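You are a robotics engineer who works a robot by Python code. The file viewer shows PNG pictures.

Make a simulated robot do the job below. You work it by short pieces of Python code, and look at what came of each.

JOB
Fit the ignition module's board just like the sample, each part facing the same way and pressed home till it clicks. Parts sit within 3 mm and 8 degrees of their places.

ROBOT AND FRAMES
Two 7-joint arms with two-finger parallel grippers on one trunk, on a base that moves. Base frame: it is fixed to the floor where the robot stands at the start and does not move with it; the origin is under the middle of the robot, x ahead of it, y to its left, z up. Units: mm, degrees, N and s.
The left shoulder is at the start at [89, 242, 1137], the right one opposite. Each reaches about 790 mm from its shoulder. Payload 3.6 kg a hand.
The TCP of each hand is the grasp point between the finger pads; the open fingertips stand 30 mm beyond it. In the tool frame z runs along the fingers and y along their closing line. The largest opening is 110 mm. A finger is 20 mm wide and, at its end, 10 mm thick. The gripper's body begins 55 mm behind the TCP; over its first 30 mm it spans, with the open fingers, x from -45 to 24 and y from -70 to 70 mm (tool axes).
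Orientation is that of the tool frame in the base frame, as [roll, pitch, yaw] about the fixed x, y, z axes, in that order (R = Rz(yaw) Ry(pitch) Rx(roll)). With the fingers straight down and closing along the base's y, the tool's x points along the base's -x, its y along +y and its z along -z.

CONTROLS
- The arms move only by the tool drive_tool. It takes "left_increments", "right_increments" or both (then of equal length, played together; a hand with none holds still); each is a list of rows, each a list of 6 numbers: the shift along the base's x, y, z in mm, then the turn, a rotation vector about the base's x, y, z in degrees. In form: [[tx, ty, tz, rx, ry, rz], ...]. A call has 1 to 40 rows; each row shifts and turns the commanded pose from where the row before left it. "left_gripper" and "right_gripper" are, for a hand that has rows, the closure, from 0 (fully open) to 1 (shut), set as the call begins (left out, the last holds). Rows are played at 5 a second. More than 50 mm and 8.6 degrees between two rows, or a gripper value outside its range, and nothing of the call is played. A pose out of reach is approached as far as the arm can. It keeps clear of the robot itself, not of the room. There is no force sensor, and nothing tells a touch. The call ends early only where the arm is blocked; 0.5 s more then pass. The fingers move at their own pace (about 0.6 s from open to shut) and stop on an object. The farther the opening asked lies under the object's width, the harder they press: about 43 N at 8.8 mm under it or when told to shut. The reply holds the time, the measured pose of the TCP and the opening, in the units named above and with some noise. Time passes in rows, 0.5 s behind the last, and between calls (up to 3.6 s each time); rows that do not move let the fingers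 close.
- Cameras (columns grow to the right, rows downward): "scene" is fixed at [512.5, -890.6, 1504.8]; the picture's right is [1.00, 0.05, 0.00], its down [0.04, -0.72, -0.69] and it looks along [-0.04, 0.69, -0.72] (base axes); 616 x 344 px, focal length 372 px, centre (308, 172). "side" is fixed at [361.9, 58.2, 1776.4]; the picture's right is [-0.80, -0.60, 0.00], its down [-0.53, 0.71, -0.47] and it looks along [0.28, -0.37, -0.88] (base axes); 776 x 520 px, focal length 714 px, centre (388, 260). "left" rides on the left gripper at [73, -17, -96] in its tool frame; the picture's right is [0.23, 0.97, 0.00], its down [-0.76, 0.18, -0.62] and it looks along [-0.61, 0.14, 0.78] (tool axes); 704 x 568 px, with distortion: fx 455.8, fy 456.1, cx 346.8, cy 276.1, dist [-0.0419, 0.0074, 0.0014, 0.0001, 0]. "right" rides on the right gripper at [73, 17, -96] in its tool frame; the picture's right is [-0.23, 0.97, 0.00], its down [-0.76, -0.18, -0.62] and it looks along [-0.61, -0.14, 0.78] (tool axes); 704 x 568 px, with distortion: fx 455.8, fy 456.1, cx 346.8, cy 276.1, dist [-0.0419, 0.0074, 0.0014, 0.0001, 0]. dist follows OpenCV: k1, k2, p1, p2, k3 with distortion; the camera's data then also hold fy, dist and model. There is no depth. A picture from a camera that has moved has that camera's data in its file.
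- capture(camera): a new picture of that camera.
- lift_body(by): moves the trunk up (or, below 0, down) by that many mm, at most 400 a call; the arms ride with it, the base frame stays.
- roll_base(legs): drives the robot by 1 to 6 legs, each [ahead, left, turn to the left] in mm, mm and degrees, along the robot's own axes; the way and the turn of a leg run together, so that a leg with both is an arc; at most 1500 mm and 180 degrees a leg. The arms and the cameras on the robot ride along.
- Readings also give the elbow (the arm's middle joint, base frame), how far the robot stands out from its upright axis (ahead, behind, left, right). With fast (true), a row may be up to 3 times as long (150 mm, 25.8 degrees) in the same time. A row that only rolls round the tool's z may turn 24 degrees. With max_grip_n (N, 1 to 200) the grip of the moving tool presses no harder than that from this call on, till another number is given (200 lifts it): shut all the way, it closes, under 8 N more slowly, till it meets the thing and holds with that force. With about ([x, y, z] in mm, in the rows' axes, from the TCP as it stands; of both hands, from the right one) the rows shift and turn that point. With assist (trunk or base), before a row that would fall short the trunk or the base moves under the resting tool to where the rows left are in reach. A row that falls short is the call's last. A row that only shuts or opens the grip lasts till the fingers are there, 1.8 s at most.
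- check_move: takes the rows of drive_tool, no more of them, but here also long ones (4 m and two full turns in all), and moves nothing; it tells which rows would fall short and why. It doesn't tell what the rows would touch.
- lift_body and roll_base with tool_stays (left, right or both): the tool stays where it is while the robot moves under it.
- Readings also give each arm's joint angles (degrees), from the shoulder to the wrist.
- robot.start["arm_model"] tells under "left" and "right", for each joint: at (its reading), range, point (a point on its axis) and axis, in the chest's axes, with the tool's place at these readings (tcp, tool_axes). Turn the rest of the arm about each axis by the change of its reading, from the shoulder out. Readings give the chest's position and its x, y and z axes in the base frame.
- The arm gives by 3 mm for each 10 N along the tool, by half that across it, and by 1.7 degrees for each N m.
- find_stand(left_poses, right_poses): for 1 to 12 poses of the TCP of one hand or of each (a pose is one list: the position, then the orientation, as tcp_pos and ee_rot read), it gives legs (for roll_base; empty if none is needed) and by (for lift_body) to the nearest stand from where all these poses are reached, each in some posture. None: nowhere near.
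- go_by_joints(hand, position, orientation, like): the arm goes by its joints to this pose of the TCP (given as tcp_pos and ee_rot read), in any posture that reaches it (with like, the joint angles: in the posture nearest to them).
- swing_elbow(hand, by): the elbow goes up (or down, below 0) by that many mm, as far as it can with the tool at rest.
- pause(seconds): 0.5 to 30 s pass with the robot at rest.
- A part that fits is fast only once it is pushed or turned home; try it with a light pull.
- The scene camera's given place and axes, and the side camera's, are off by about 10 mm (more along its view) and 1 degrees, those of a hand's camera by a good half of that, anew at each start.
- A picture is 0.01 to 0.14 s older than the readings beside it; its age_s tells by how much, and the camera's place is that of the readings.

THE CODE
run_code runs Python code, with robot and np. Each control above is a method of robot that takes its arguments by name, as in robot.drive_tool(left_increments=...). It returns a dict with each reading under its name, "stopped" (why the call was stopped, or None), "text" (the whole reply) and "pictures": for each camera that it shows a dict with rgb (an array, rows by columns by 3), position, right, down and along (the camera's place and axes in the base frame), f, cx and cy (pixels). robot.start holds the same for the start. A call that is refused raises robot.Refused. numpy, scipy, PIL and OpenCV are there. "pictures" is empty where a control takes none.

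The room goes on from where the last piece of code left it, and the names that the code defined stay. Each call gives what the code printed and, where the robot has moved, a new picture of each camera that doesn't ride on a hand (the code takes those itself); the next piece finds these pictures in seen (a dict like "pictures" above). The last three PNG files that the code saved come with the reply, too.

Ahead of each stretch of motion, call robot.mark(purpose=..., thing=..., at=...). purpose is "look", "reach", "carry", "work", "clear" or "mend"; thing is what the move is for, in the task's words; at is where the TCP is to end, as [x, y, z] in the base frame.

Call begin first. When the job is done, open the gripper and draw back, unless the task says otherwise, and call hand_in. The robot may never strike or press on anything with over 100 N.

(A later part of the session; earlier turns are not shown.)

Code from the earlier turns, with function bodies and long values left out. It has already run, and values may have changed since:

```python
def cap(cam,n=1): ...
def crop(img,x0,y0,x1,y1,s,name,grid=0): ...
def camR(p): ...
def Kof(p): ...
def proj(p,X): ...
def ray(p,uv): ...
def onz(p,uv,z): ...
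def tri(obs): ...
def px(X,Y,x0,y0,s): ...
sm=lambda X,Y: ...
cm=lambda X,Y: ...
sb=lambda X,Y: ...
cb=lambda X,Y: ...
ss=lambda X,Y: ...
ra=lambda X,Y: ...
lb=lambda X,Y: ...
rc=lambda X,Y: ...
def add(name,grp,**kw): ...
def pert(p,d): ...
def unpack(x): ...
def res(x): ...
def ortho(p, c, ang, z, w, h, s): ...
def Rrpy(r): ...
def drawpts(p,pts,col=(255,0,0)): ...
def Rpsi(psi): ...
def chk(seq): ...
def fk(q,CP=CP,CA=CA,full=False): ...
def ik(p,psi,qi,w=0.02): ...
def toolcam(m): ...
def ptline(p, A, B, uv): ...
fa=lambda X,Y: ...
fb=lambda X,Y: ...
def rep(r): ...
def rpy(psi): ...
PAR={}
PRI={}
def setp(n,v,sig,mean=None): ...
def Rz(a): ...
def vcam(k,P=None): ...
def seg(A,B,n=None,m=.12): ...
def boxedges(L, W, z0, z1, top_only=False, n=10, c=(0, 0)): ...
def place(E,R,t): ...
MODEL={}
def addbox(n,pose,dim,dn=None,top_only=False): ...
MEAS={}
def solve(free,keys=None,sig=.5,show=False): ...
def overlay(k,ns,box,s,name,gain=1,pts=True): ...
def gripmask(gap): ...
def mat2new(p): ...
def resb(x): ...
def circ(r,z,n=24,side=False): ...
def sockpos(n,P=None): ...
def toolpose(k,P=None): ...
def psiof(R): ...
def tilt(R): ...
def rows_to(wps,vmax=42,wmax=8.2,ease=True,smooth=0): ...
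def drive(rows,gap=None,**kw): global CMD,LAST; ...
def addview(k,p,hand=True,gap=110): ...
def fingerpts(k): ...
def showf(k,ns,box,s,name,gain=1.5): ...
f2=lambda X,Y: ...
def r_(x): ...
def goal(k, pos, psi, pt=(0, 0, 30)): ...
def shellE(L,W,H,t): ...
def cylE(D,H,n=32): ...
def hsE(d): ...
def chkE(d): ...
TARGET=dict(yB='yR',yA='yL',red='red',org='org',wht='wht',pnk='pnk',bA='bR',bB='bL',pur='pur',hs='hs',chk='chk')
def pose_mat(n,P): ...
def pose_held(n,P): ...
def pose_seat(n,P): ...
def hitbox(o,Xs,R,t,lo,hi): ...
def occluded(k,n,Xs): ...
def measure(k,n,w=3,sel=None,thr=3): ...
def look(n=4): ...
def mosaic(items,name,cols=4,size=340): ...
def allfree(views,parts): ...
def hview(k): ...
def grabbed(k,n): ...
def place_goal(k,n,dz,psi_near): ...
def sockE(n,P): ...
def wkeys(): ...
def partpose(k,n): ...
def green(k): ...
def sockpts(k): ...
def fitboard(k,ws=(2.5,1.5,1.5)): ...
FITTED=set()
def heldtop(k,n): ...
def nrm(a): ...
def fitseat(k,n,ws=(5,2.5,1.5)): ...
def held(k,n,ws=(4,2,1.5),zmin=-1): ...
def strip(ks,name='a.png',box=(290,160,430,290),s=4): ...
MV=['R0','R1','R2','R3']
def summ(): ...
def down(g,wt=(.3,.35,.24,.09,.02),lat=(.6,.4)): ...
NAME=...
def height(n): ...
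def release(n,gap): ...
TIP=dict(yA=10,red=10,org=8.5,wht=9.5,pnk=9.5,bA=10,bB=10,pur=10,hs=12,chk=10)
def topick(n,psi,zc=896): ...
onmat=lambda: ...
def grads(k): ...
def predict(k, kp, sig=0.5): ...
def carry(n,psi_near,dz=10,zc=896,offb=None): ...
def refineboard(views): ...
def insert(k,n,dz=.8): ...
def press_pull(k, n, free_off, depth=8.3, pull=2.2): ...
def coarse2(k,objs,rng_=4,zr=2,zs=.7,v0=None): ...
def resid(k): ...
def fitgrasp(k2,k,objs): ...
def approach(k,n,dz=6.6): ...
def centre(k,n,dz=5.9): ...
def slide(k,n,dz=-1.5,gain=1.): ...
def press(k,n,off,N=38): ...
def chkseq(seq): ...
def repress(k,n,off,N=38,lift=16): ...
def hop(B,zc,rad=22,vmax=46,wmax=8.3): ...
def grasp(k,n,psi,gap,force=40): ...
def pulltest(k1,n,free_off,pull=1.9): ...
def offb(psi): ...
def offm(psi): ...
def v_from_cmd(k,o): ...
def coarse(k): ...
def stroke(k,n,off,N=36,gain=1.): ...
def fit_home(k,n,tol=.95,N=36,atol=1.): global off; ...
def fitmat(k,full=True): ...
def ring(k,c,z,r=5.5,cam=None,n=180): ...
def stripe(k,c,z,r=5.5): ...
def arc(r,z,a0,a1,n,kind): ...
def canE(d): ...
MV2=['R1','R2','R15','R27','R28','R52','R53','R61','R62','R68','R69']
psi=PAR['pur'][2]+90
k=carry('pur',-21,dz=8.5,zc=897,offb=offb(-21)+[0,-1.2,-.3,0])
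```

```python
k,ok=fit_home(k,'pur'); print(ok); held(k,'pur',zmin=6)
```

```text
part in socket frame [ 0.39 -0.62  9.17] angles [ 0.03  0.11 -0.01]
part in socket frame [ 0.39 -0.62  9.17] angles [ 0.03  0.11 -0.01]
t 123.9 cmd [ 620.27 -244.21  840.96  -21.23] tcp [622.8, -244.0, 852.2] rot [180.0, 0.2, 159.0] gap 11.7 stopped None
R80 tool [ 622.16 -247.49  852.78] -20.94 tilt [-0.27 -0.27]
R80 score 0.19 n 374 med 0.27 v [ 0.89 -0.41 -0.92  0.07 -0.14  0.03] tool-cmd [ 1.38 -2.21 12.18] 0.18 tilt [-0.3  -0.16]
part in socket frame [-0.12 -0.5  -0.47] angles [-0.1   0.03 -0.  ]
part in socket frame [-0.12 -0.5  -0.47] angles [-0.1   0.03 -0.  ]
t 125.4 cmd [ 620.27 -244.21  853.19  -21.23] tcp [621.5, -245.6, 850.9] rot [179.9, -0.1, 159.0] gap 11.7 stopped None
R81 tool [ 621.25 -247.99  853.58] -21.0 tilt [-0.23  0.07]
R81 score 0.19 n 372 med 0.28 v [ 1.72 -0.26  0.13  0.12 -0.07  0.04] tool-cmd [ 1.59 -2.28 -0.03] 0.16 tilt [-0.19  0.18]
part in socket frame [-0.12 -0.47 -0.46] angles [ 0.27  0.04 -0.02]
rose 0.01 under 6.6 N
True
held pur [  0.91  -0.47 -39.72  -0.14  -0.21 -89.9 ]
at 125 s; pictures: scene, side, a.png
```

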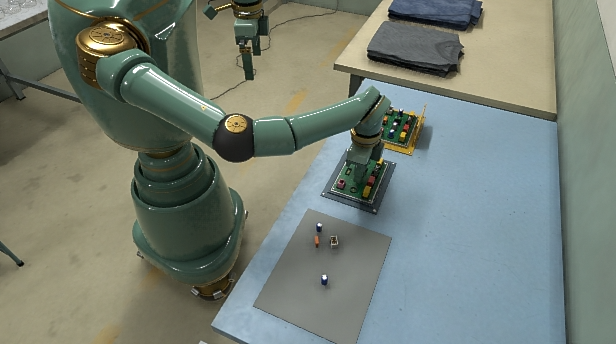

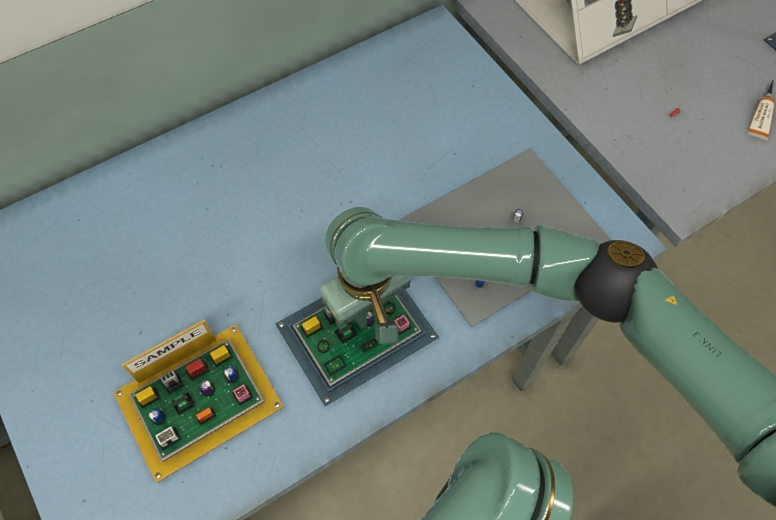

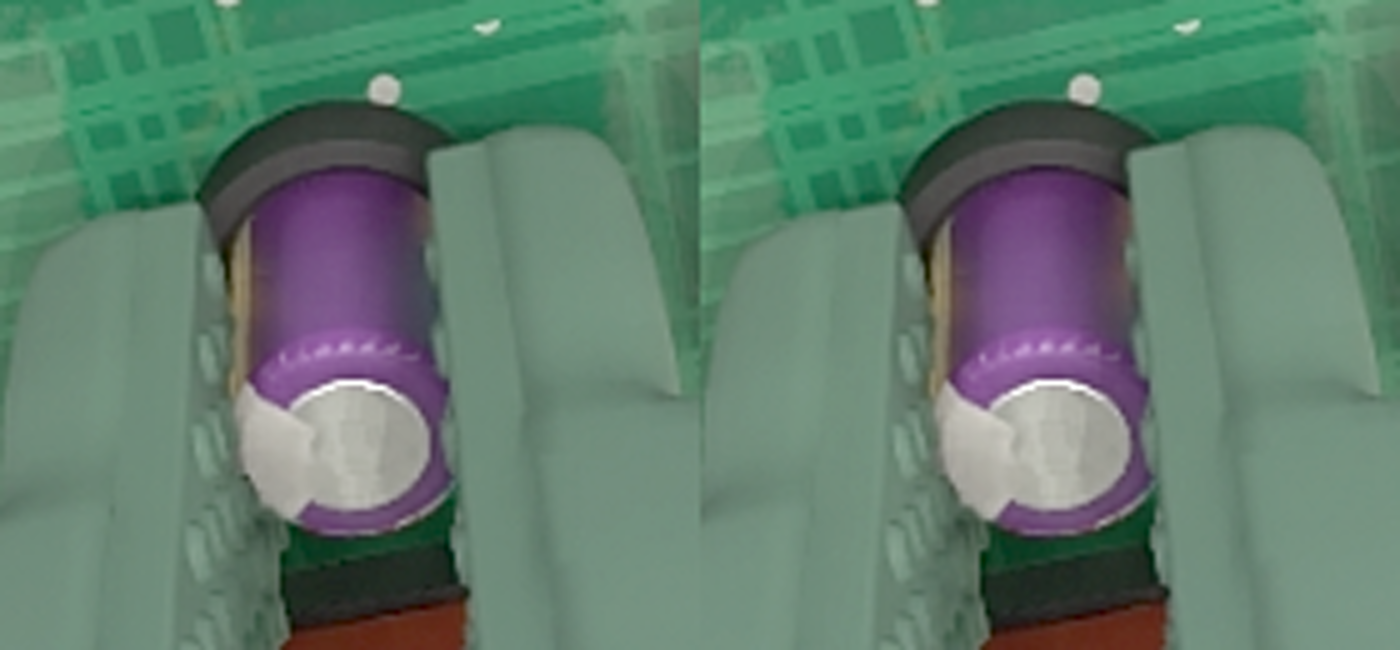

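```python
def seatz(n):
    # height of the seated part, taking it as centred and upright
    keep=(PAR['b_'+n].copy(),PRI['b_'+n]); b=keep[0]; setp('b_'+n,[0,0,b[2],0,0,b[5]],[.05,.05,3,.05,.05,3]); solve(['b_'+n],keys=[q for q in MEAS if q[1]=='b_'+n],sig=.3)
    z=PAR['b_'+n].copy(); PAR['b_'+n]=keep[0]; PRI['b_'+n]=keep[1]; print('  centred height',n,round(z[2],2),'yaw',round(z[5],1)); return z[2]
k=release('pur',20); z=seatz('pur'); assert z<.9; FITTED.add('pur'); DZC=.3
psi=PAR['bA'][2]-90; OFFM=offm(psi)+[0,-1,0,0]
k=topick('bA',psi,zc=895); fitmat(k); print(resid(k),PAR['bA'],PAR['d_can'])
overlay(k,['mat']+onmat(),(0,0,704,480),2,'a.png',1.3)
```

```text
t 126.0 cmd [ 620.27 -244.21  853.19  -21.23] tcp [621.2, -246.6, 853.6] rot [179.8, -0.1, 159.0] gap 19.5 stopped None
R82 tool [ 622.75 -249.65  855.12] -20.93 tilt [-0.19  0.1 ]
R82 score 0.19 n 387 med 0.3 v [ 1.52 -1.37 -1.52  0.07 -0.08  0.12] tool-cmd [ 1.47 -3.13  2.18] 0.15 tilt [-0.15  0.15]
seat pur [  0.05   0.12   0.95  -0.36   0.14 179.34]
  centred height pur 0.61 yaw 179.2
15 every row is in reach
t 129.3 cmd [ 541.99 -526.63  865.35    8.94] tcp [544.4, -528.4, 864.8] rot [-179.8, -0.2, -171.2] gap 19.5 stopped None
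R83 tool [ 544.21 -530.92  868.56] 8.72 tilt [-0.53  0.06]
R83 score 10.0 [ 3.1  -1.52  1.4 ] tool-cmd [ 2.71 -4.31  2.07] -0.15 tilt [-0.48 -0.01]
{'mat': (51, 0.08), 'org': (62, 0.16), 'wht': (124, 0.25), 'bA': (87, 0.11)} [ 541.97 -530.42   98.82] [12.85 21.46  4.18 12.73 20.87 45.5   6.66]
at 129 s; pictures: scene, side, a.png
```

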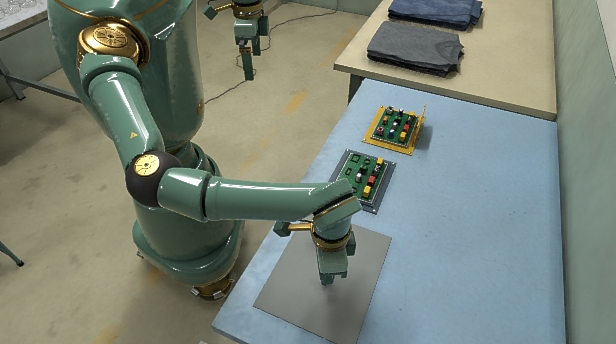

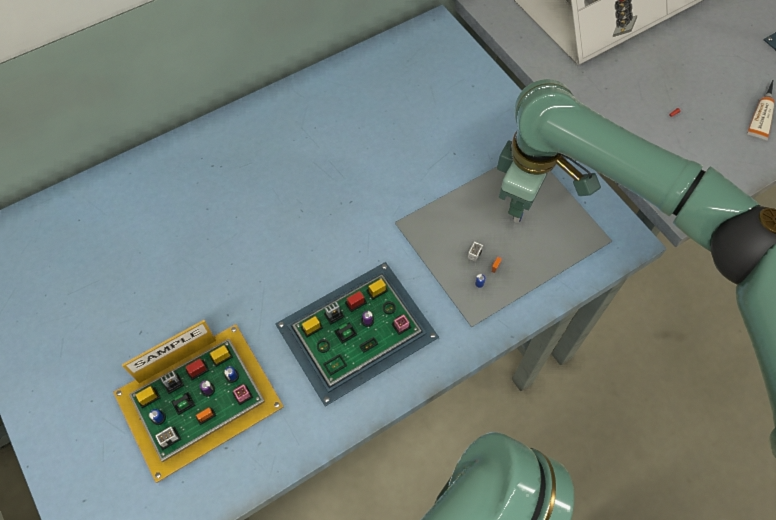

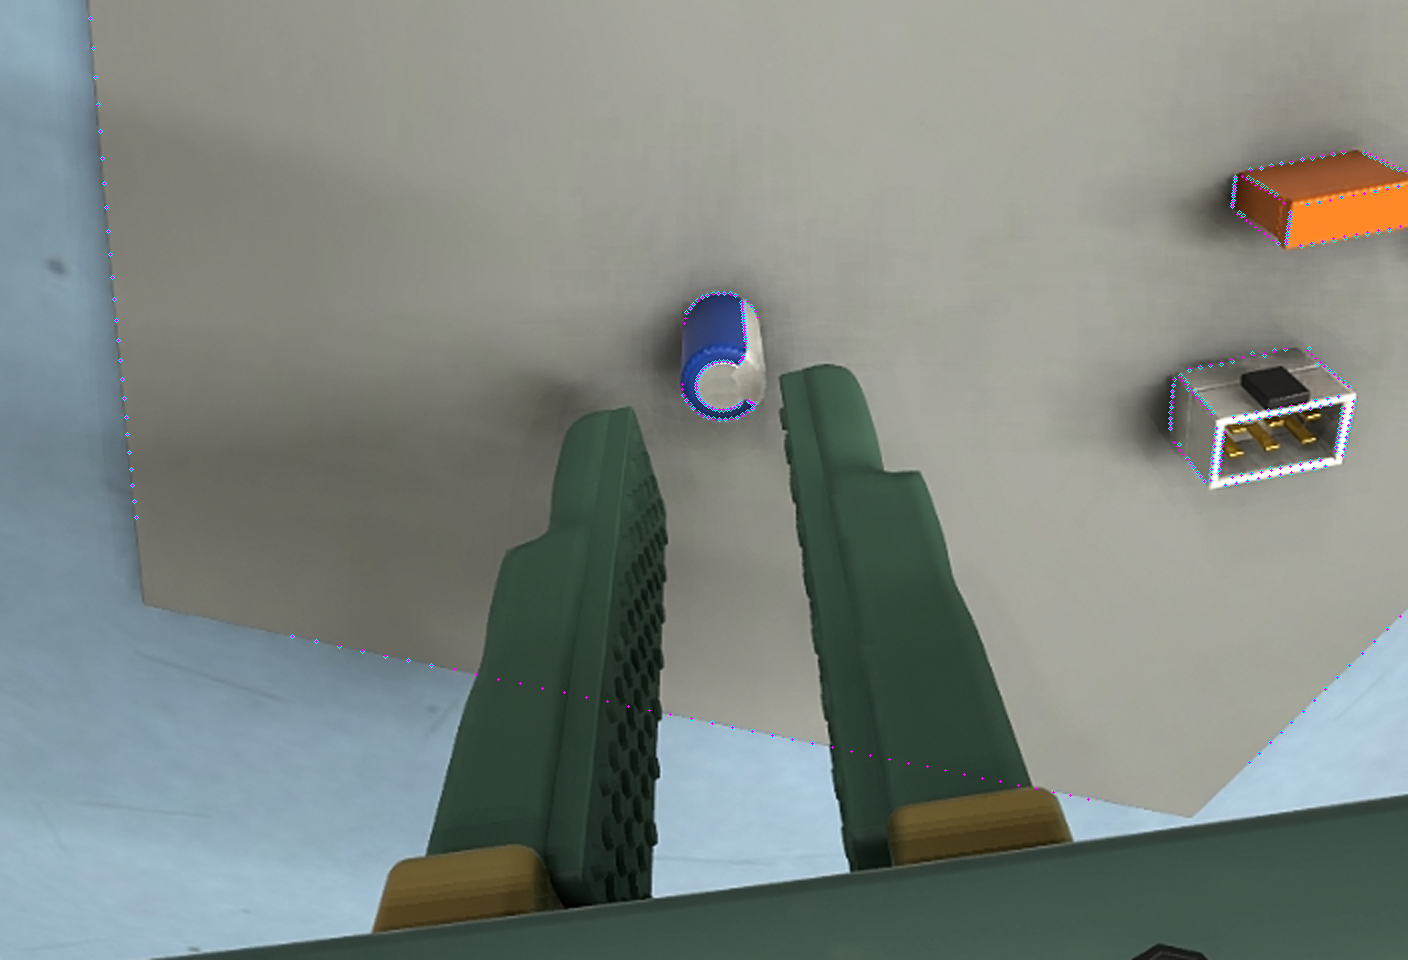

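```python
k=grasp(k,'bA',PAR['bA'][2]-90,25); PRI['h_bA'][0][1]=-.35; PRI['h_bA'][1][1]=.3; held(k,'bA')
```

```text
step [ -2.73   0.77 -24.53   0.03]
t 130.4 cmd [ 539.26 -525.86  840.82    8.97] tcp [539.7, -528.5, 840.9] rot [-179.8, -0.3, -171.2] gap 24.9 stopped None
R84 tool [ 541.6  -529.91  843.14] 8.79 tilt [-0.45  0.07]
R84 height [39.36] tool-cmd [ 1.7  -4.82  0.93] {'mat': (38, 0.13), 'org': (38, 0.33), 'wht': (97, 0.35), 'bA': (88, 0.16)}
part in hand before closing [  1.07   0.29 -39.36]
t 131.1 cmd [ 539.26 -525.86  840.82    8.97] tcp [539.5, -528.1, 840.7] rot [-179.8, -0.3, -171.2] gap 11.7 stopped None
R85 tool [ 541.37 -529.49  842.92] 8.8 tilt [-0.45  0.09]
height change 0.0880301534600676 {'mat': (33, 0.11), 'org': (37, 0.2), 'wht': (102, 0.4)}
expected [  0.96  -0.22 -39.14   0.     0.    89.94]
held bA [  1.03  -0.27 -39.14   0.31  -0.08  89.47]
held bA [  1.04  -0.32 -39.14   0.19  -0.11  89.26]
at 131 s; pictures: scene, side, b.png, a.png
```

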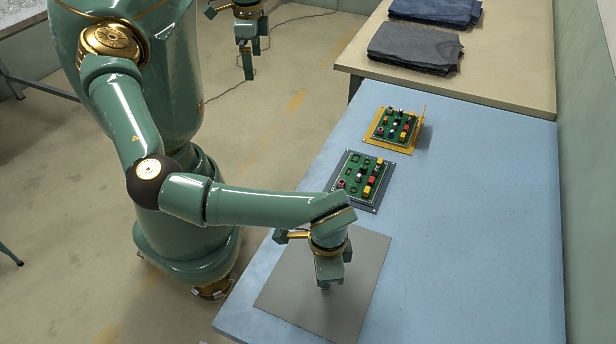

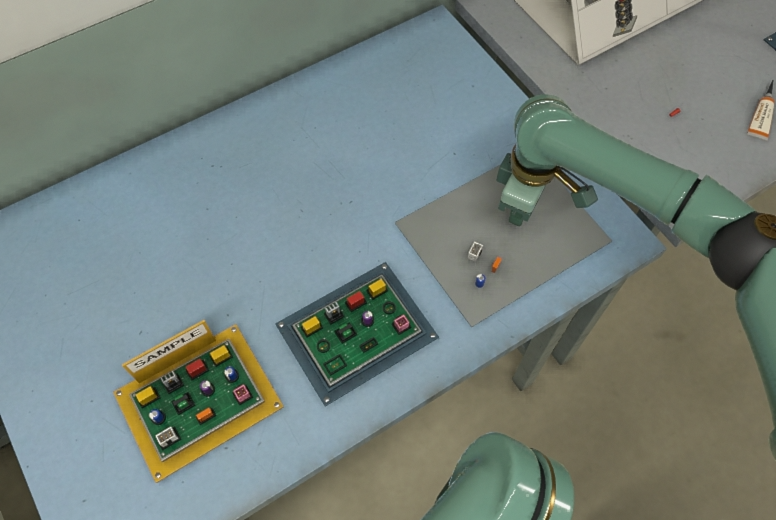

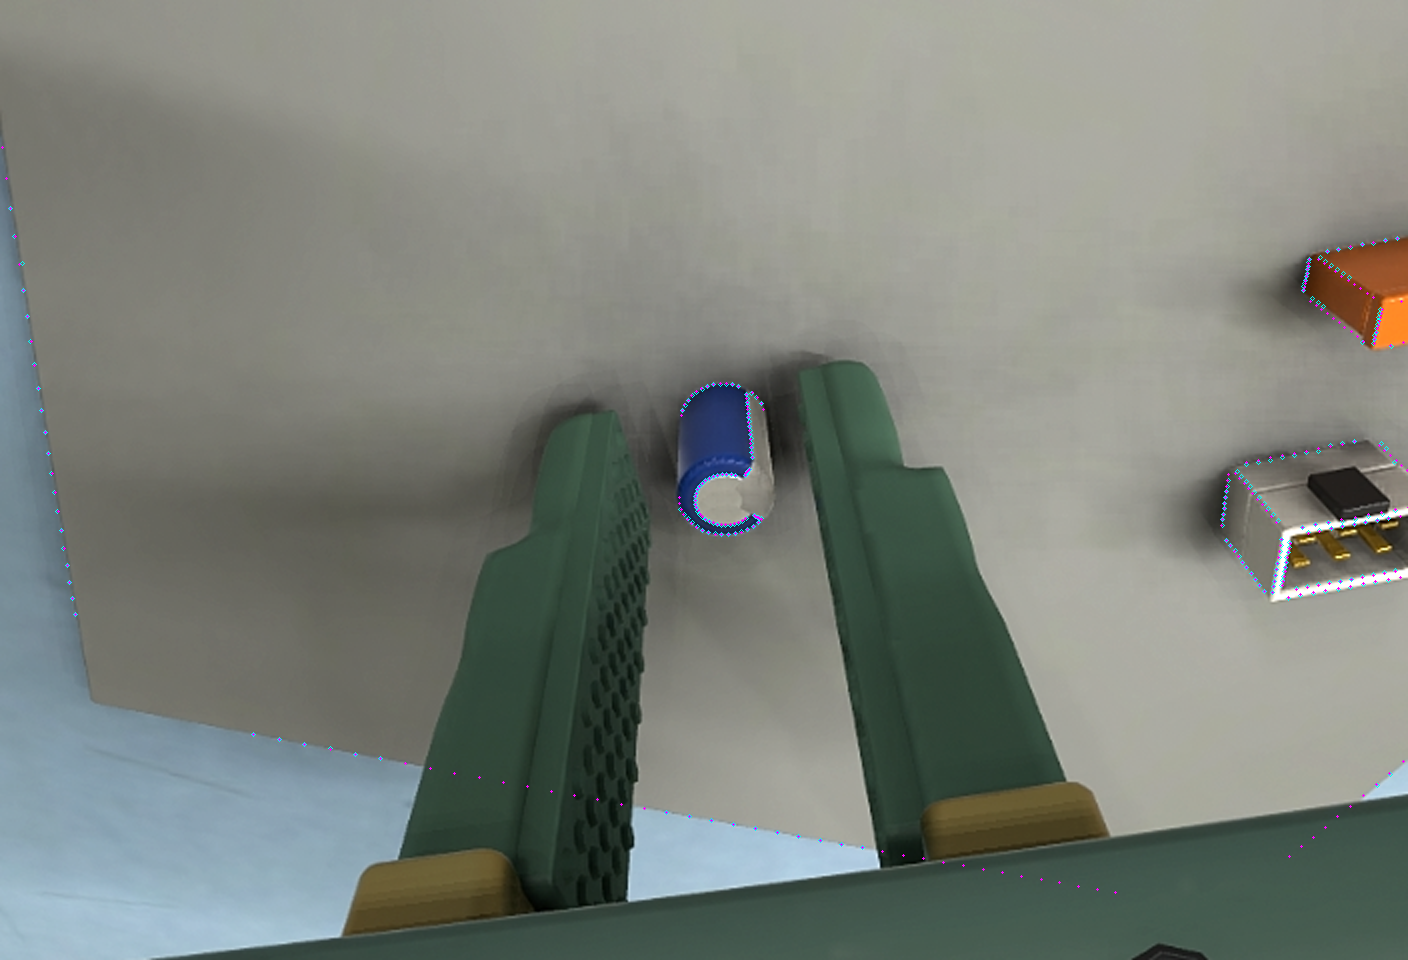

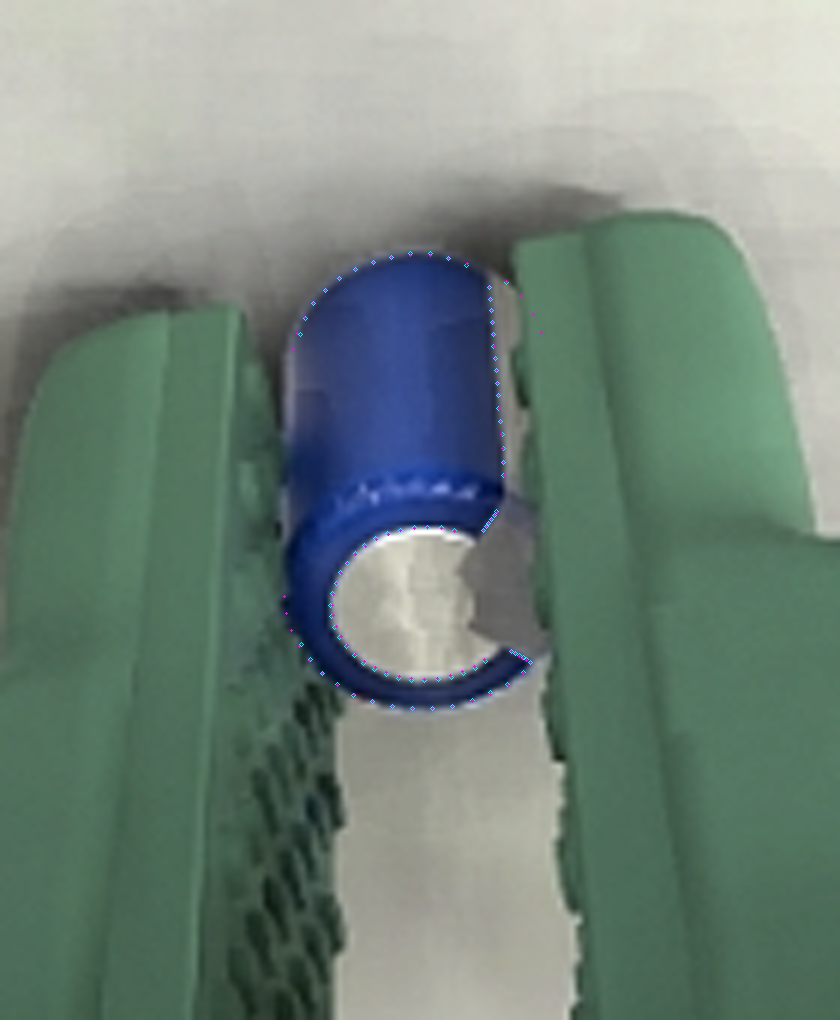

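```python
k=carry('bA',-21,dz=8.5,zc=895,offb=np.array([1.1,-2.5,1.7,0]))
```

```text
15 every row is in reach
t 134.4 cmd [ 606.55 -278.65  859.84  -20.22] tcp [607.8, -280.1, 859.4] rot [-179.9, -0.3, 159.8] gap 11.7 stopped None
R86 tool [ 609.2  -281.16  861.17] -20.11 tilt [-0.19  0.13]
R86 score 0.17 n 355 med 0.25 v [ 0.29 -1.98 -0.46 -0.09 -0.16  0.02] tool-cmd [ 1.2  -1.64  0.59] -0.01 tilt [-0.34  0.12]
held bA [  1.    -0.37 -39.14   0.1   -0.03  89.01]
part in socket frame [0.55 0.24 7.4 ] angles [-0.04  0.26 -0.26]
at 134 s; pictures: scene, side, a.png, b.png
```

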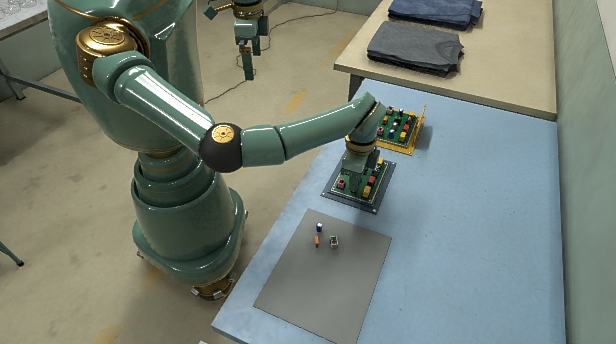

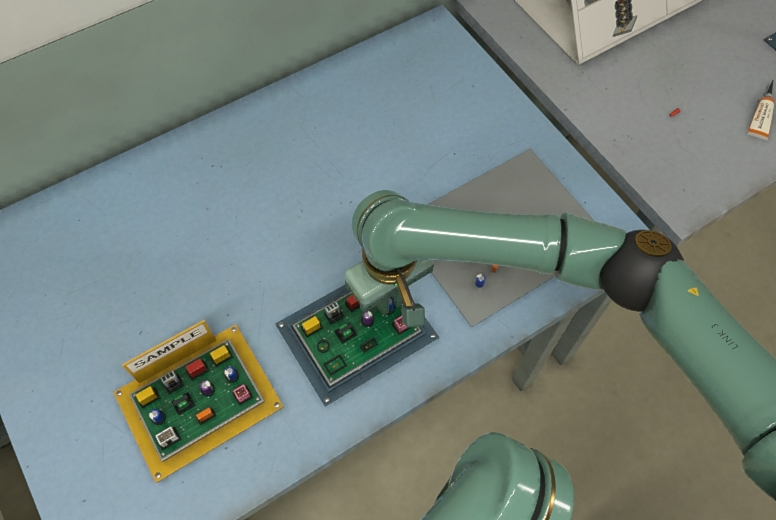

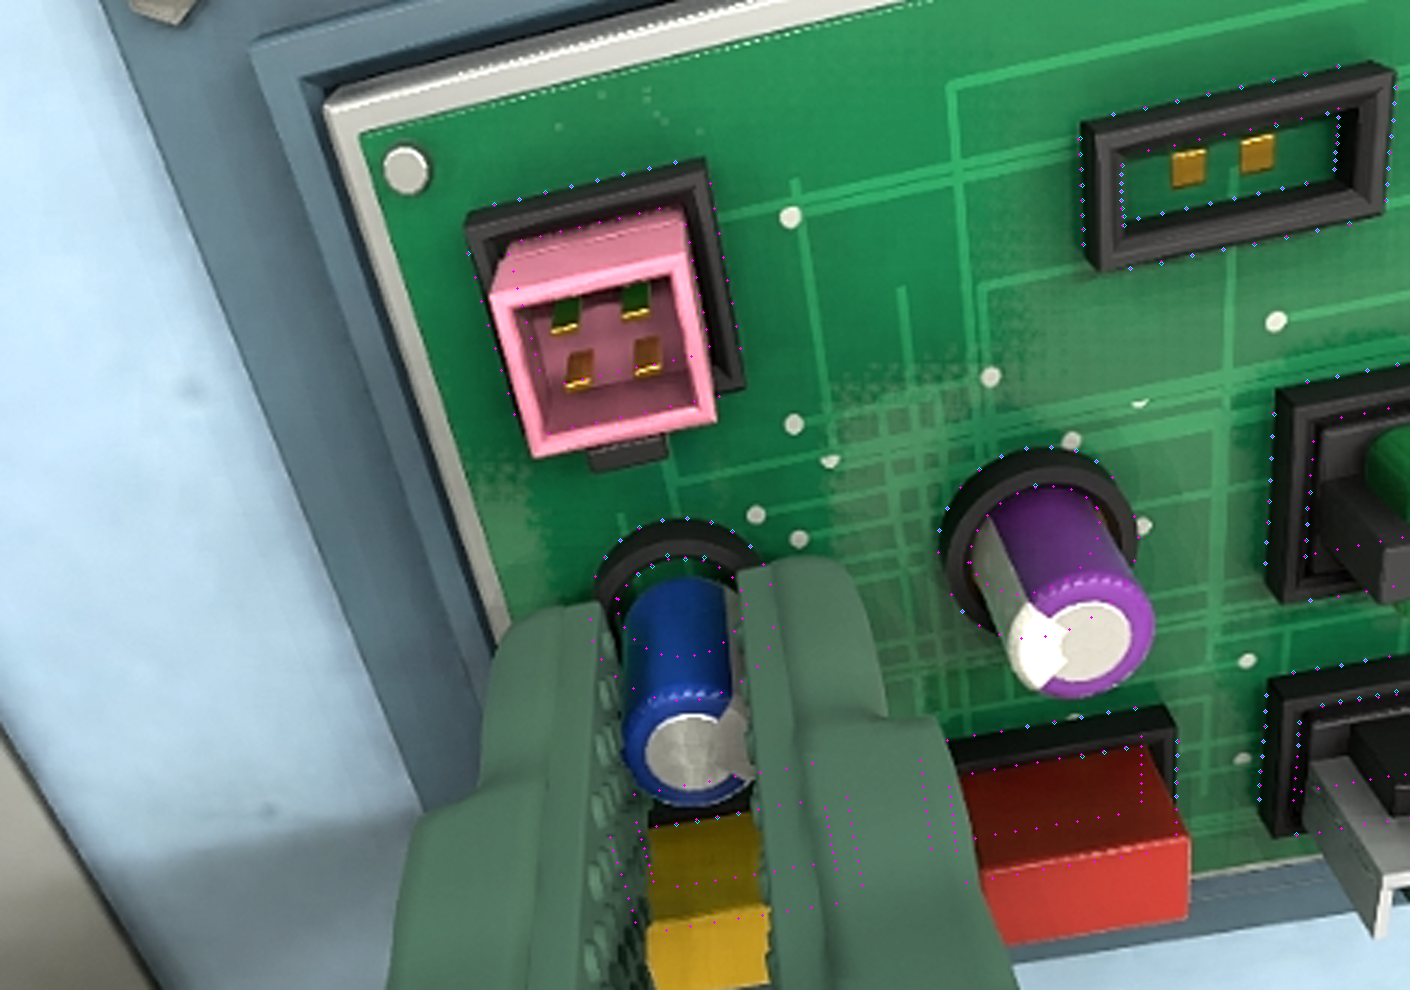

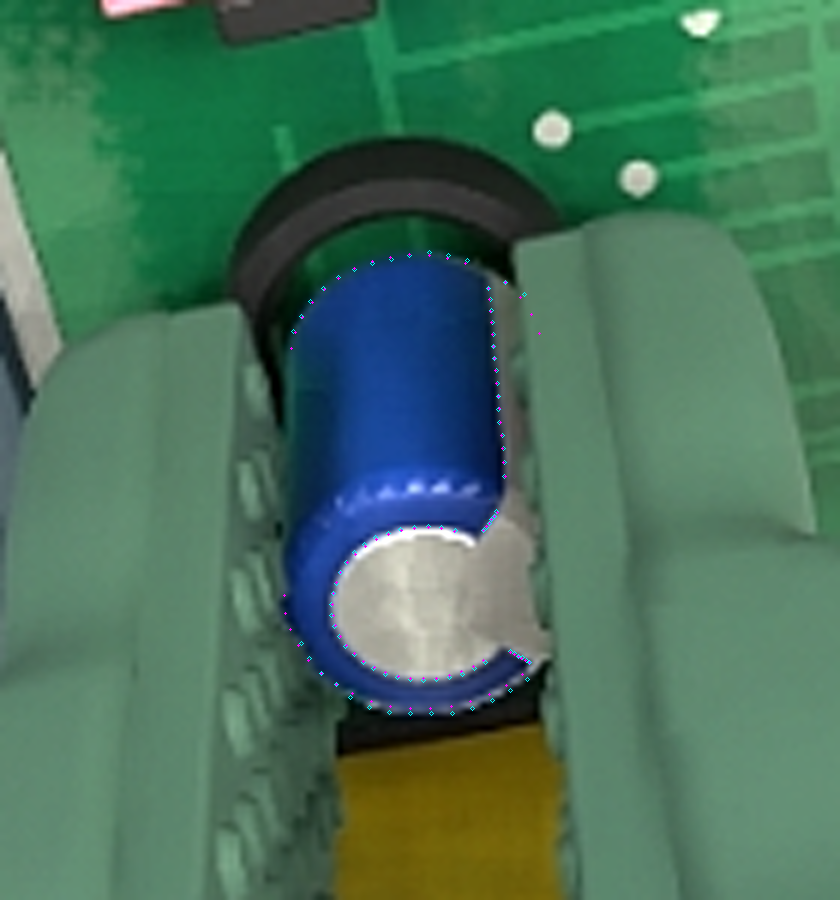

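```python
EB=(-.05,-.2); k,ok=fit_home(k,'bA'); print(ok)
```

```text
part in socket frame [0.55 0.24 7.4 ] angles [-0.04  0.26 -0.26]
part in socket frame [0.55 0.24 7.4 ] angles [-0.04  0.26 -0.26]
t 136.1 cmd [ 606.74 -279.37  841.74  -20.02] tcp [609.1, -279.1, 852.2] rot [179.8, 0.1, 159.8] gap 11.7 stopped None
R87 tool [ 607.92 -282.81  853.79] -20.17 tilt [-0.06 -0.15]
R87 score 0.16 n 323 med 0.31 v [ 1.56 -1.44 -0.08 -0.06 -0.1   0.03] tool-cmd [ 1.02 -1.72 11.3 ] -0.24 tilt [-0.15 -0.17]
part in socket frame [-0.   -0.2   0.01] angles [-0.24 -0.02 -0.28]
part in socket frame [-0.   -0.2   0.01] angles [-0.24 -0.02 -0.28]
t 137.6 cmd [ 606.74 -279.37  854.45  -20.02] tcp [607.7, -278.7, 853.2] rot [-179.8, -0.4, 160.1] gap 11.7 stopped None
R88 tool [ 608.54 -280.82  853.79] -20.06 tilt [-0.2   0.31]
R88 score 0.16 n 323 med 0.27 v [-0.88 -0.58  0.34  0.01  0.11  0.31] tool-cmd [ 1.22 -1.85 -1.3 ] -0.22 tilt [0.03 0.16]
part in socket frame [-0.02 -0.18  0.11] angles [ 0.14 -0.07 -0.26]
rose 0.1 under 6.3 N
True
at 138 s; pictures: scene, side, a.png
```

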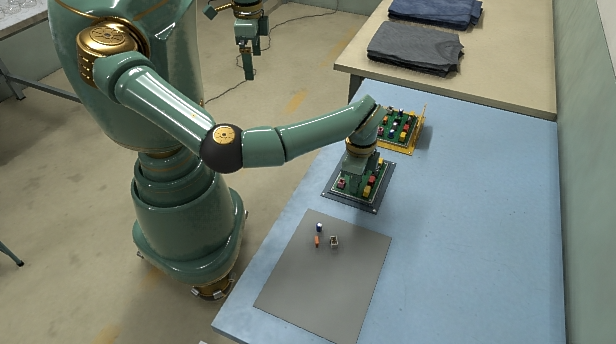

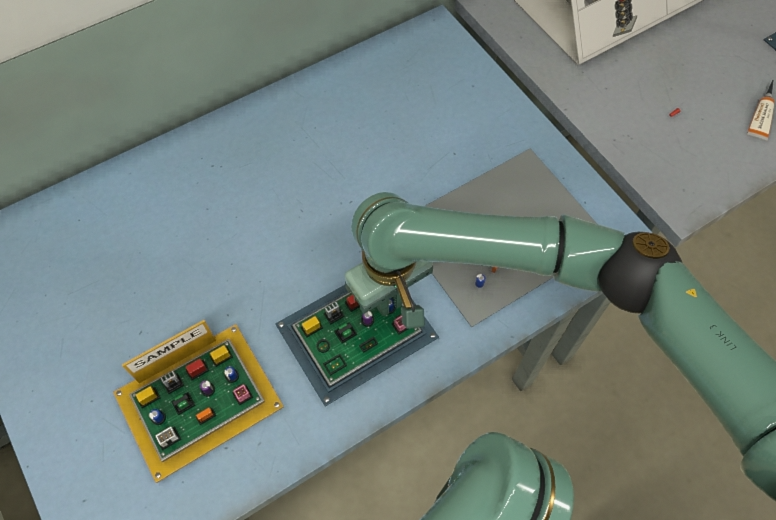

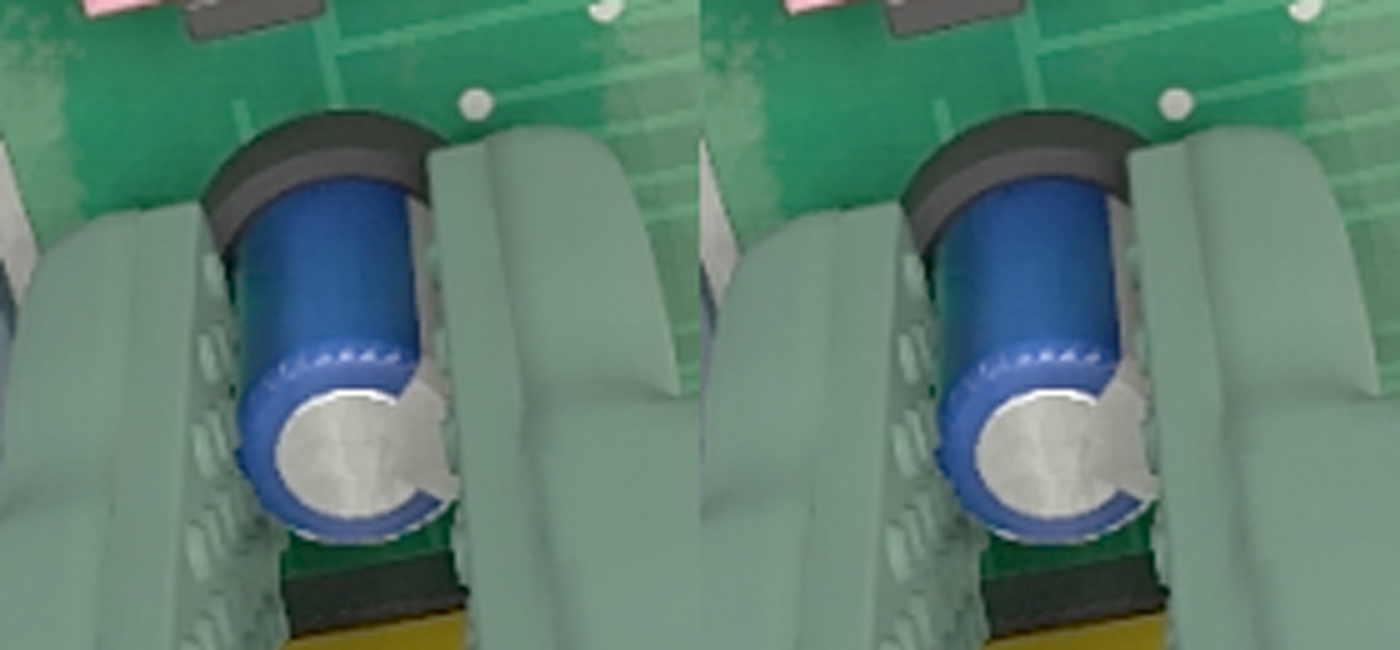

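```python
NAME['org']='orange part'
k=release('bA',20); z=seatz('bA'); assert z<.95; FITTED.add('bA'); EB=(0,0)
psi=PAR['org'][2]-90; OFFM=offm(psi)+[.5,-1,0,0]
k=topick('org',psi,zc=893); fitmat(k); print(resid(k),PAR['org'],PAR['d_org'])
overlay(k,['mat']+onmat(),(0,0,704,480),2,'a.png',1.3); mosaic([(k,'org'),('R83','org'),('R77','org'),('R69','org')],'b.png',2,600)
```

```text
t 138.6 cmd [ 606.74 -279.37  854.45  -20.02] tcp [608.7, -280.7, 854.8] rot [-180.0, 0.1, 159.9] gap 19.6 stopped None
R89 tool [ 609.1  -282.7   854.12] -20.11 tilt [-0.22  0.01]
R89 score 0.16 n 369 med 0.33 v [ 0.69 -0.25 -1.61 -0.05 -0.1   0.08] tool-cmd [ 1.68 -2.33  0.84] -0.22 tilt [-0.27 -0.01]
seat bA [ 0.16  0.11  0.89 -0.47  0.21  0.56]
  centred height bA 0.43 yaw -0.1
12 every row is in reach
t 141.5 cmd [ 522.03 -433.7   861.09    8.49] tcp [523.2, -434.5, 861.0] rot [-179.8, -0.2, -171.7] gap 19.6 stopped None
R90 tool [ 523.89 -436.07  861.43] 8.28 tilt [-0.34 -0.08]
R90 score 10.5 [ 1.45  0.79 -0.  ] tool-cmd [ 1.76 -1.77  0.12] -0.19 tilt [-0.33 -0.14]
{'mat': (40, 0.09), 'org': (47, 0.24), 'wht': (83, 0.31), 'bB': (56, 0.11)} [ 522.54 -437.48   98.49] [18.57  6.14 17.2 ]
at 141 s; pictures: scene, side, a.png, b.png
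```

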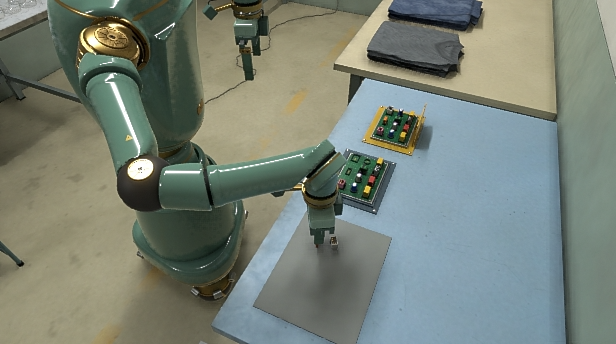

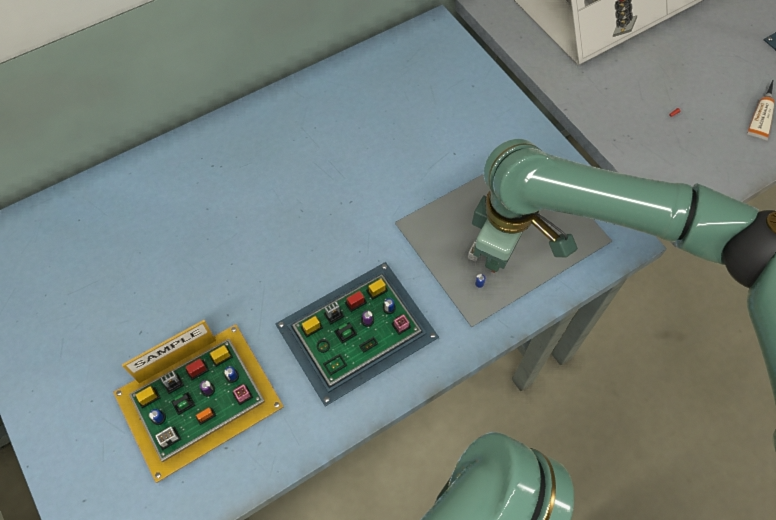

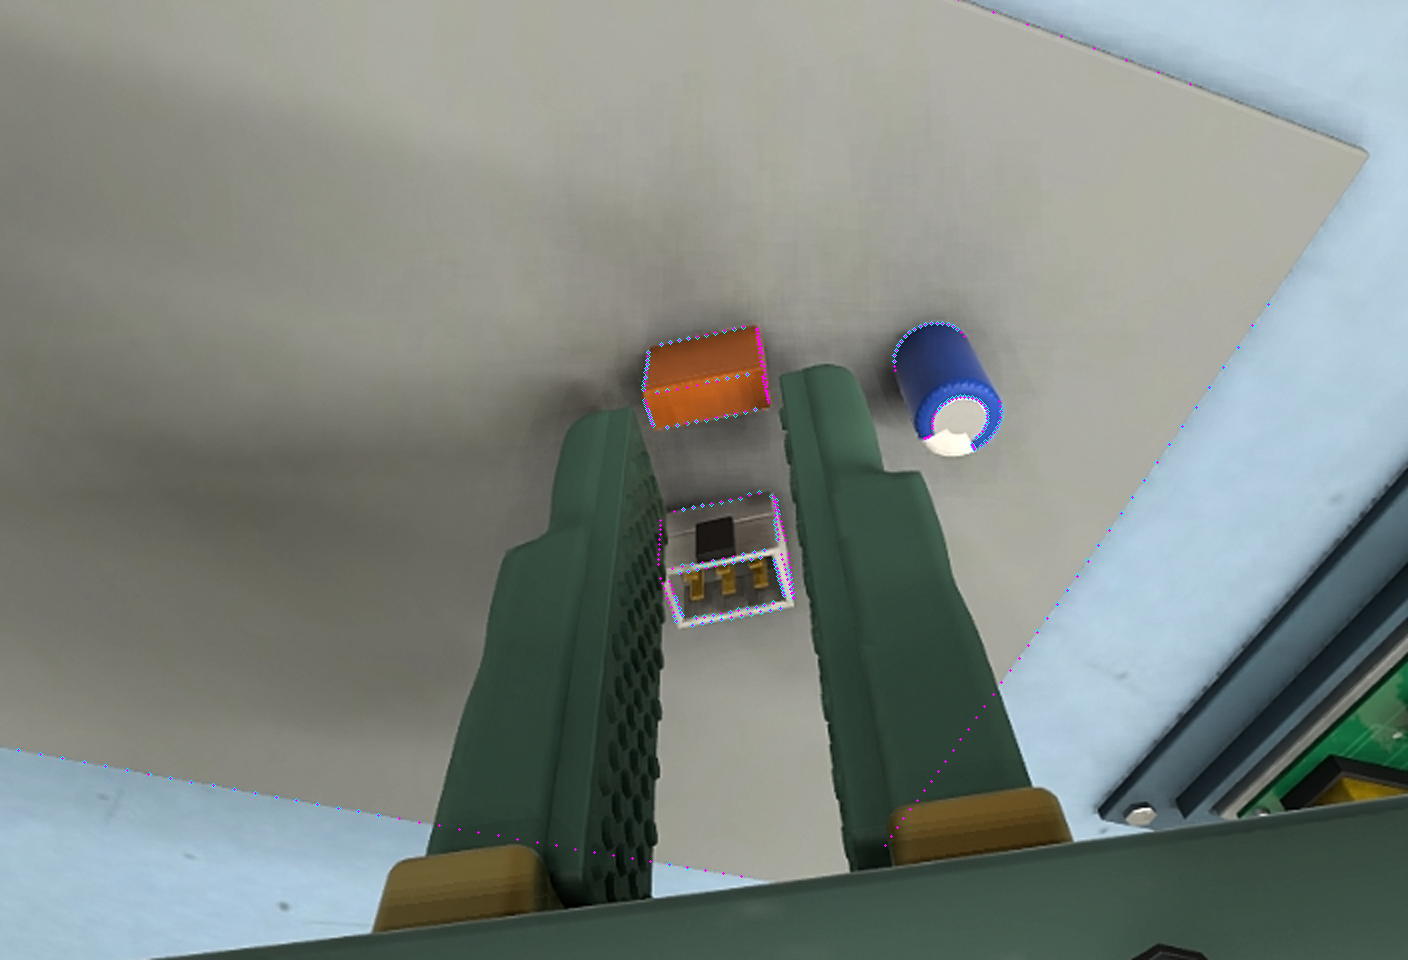

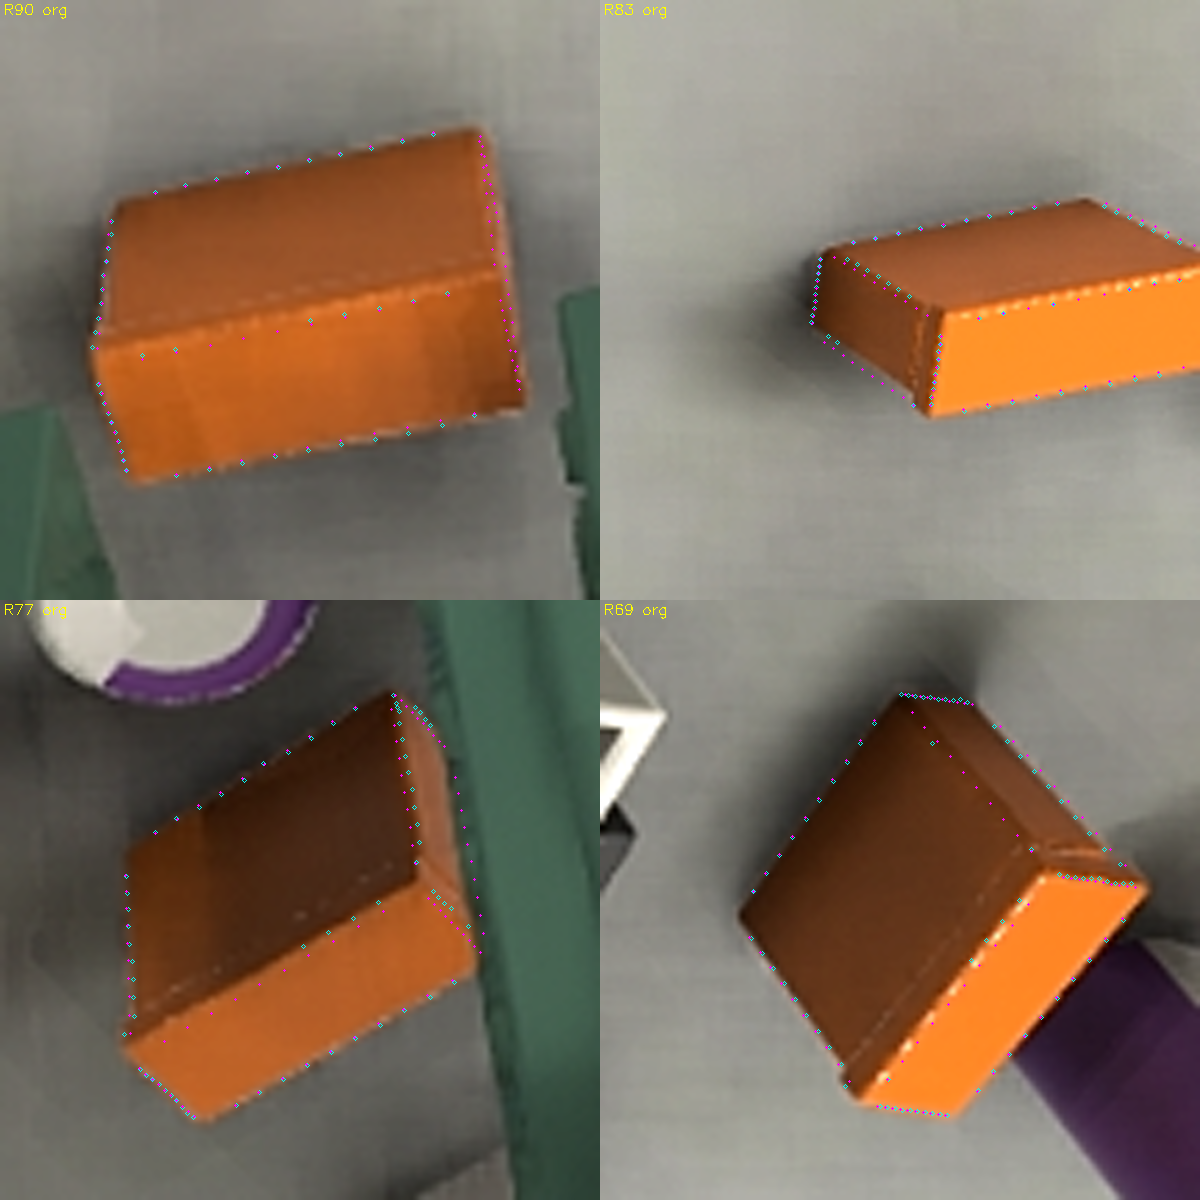

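```python
import inspect
print(k, PAR['org'], PAR['d_org'], PAR['wht'], PAR['bB'], TARGET)
overlay(k,['mat']+onmat(),(0,0,704,568),2,'a.png',1.2)
```

```text
R90 [ 522.54 -437.48   98.49] [18.57  6.14 17.2 ] [ 560.83 -436.66  100.01] [ 526.72 -399.    -17.22] {'yB': 'yR', 'yA': 'yL', 'red': 'red', 'org': 'org', 'wht': 'wht', 'pnk': 'pnk', 'bA': 'bR', 'bB': 'bL', 'pur': 'pur', 'hs': 'hs', 'chk': 'chk'}
at 141 s; pictures: a.png
```

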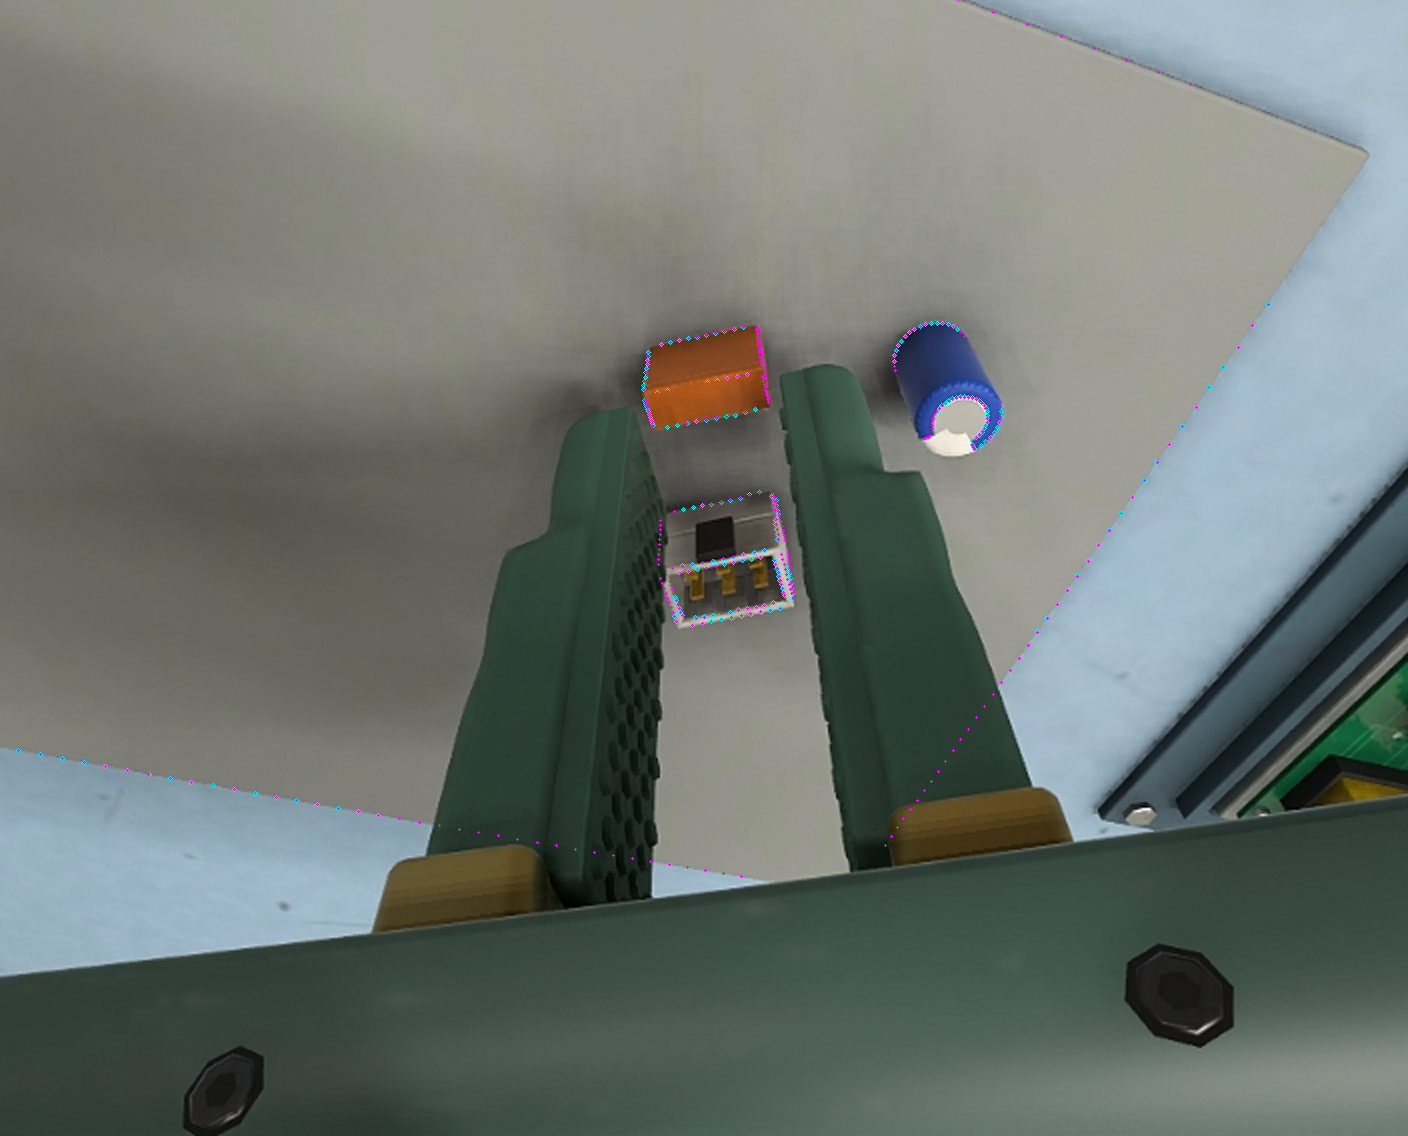

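```python
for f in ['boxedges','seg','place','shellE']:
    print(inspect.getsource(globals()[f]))
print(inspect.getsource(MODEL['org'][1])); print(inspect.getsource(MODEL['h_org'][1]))
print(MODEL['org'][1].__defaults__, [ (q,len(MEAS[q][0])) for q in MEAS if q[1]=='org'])
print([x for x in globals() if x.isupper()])
overlay(k,['org'],(305,150,405,230),10,'a.png',1.3)
overlay(k,[],(305,150,405,230),10,'b.png',1.3)
```

```text
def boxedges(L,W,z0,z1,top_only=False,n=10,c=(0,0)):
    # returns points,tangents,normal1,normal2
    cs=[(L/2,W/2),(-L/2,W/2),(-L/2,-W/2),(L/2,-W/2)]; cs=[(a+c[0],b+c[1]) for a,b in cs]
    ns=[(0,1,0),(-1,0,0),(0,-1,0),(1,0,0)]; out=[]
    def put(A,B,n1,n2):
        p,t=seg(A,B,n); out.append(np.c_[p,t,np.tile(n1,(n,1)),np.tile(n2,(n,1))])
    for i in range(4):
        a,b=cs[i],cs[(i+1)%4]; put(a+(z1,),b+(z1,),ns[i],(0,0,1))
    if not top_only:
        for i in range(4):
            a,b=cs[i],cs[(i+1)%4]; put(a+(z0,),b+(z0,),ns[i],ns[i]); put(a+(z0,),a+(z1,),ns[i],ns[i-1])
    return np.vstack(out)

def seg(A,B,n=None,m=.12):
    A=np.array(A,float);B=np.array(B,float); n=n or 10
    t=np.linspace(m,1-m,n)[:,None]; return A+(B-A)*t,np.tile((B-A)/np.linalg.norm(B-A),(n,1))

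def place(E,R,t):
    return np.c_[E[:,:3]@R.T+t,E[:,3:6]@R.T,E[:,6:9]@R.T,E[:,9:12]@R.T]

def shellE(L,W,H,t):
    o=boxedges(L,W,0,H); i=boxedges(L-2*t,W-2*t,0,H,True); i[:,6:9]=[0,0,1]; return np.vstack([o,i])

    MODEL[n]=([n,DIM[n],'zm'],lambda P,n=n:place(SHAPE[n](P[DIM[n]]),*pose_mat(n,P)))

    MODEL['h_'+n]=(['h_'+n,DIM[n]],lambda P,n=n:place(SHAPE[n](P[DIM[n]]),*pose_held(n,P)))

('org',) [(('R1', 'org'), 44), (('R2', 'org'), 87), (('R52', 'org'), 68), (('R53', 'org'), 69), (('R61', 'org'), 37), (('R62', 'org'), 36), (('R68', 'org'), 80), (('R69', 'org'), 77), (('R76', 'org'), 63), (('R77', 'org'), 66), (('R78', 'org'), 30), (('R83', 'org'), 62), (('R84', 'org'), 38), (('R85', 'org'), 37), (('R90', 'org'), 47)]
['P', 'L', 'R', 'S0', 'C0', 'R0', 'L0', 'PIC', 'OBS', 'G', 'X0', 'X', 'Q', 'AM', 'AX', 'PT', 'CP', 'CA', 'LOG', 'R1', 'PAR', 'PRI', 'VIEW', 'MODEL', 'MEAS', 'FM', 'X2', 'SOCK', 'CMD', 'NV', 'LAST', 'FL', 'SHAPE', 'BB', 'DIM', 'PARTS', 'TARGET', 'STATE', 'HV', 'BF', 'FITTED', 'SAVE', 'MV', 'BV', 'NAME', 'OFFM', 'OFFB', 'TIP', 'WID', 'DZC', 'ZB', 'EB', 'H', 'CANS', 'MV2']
at 141 s; pictures: a.png, b.png
```

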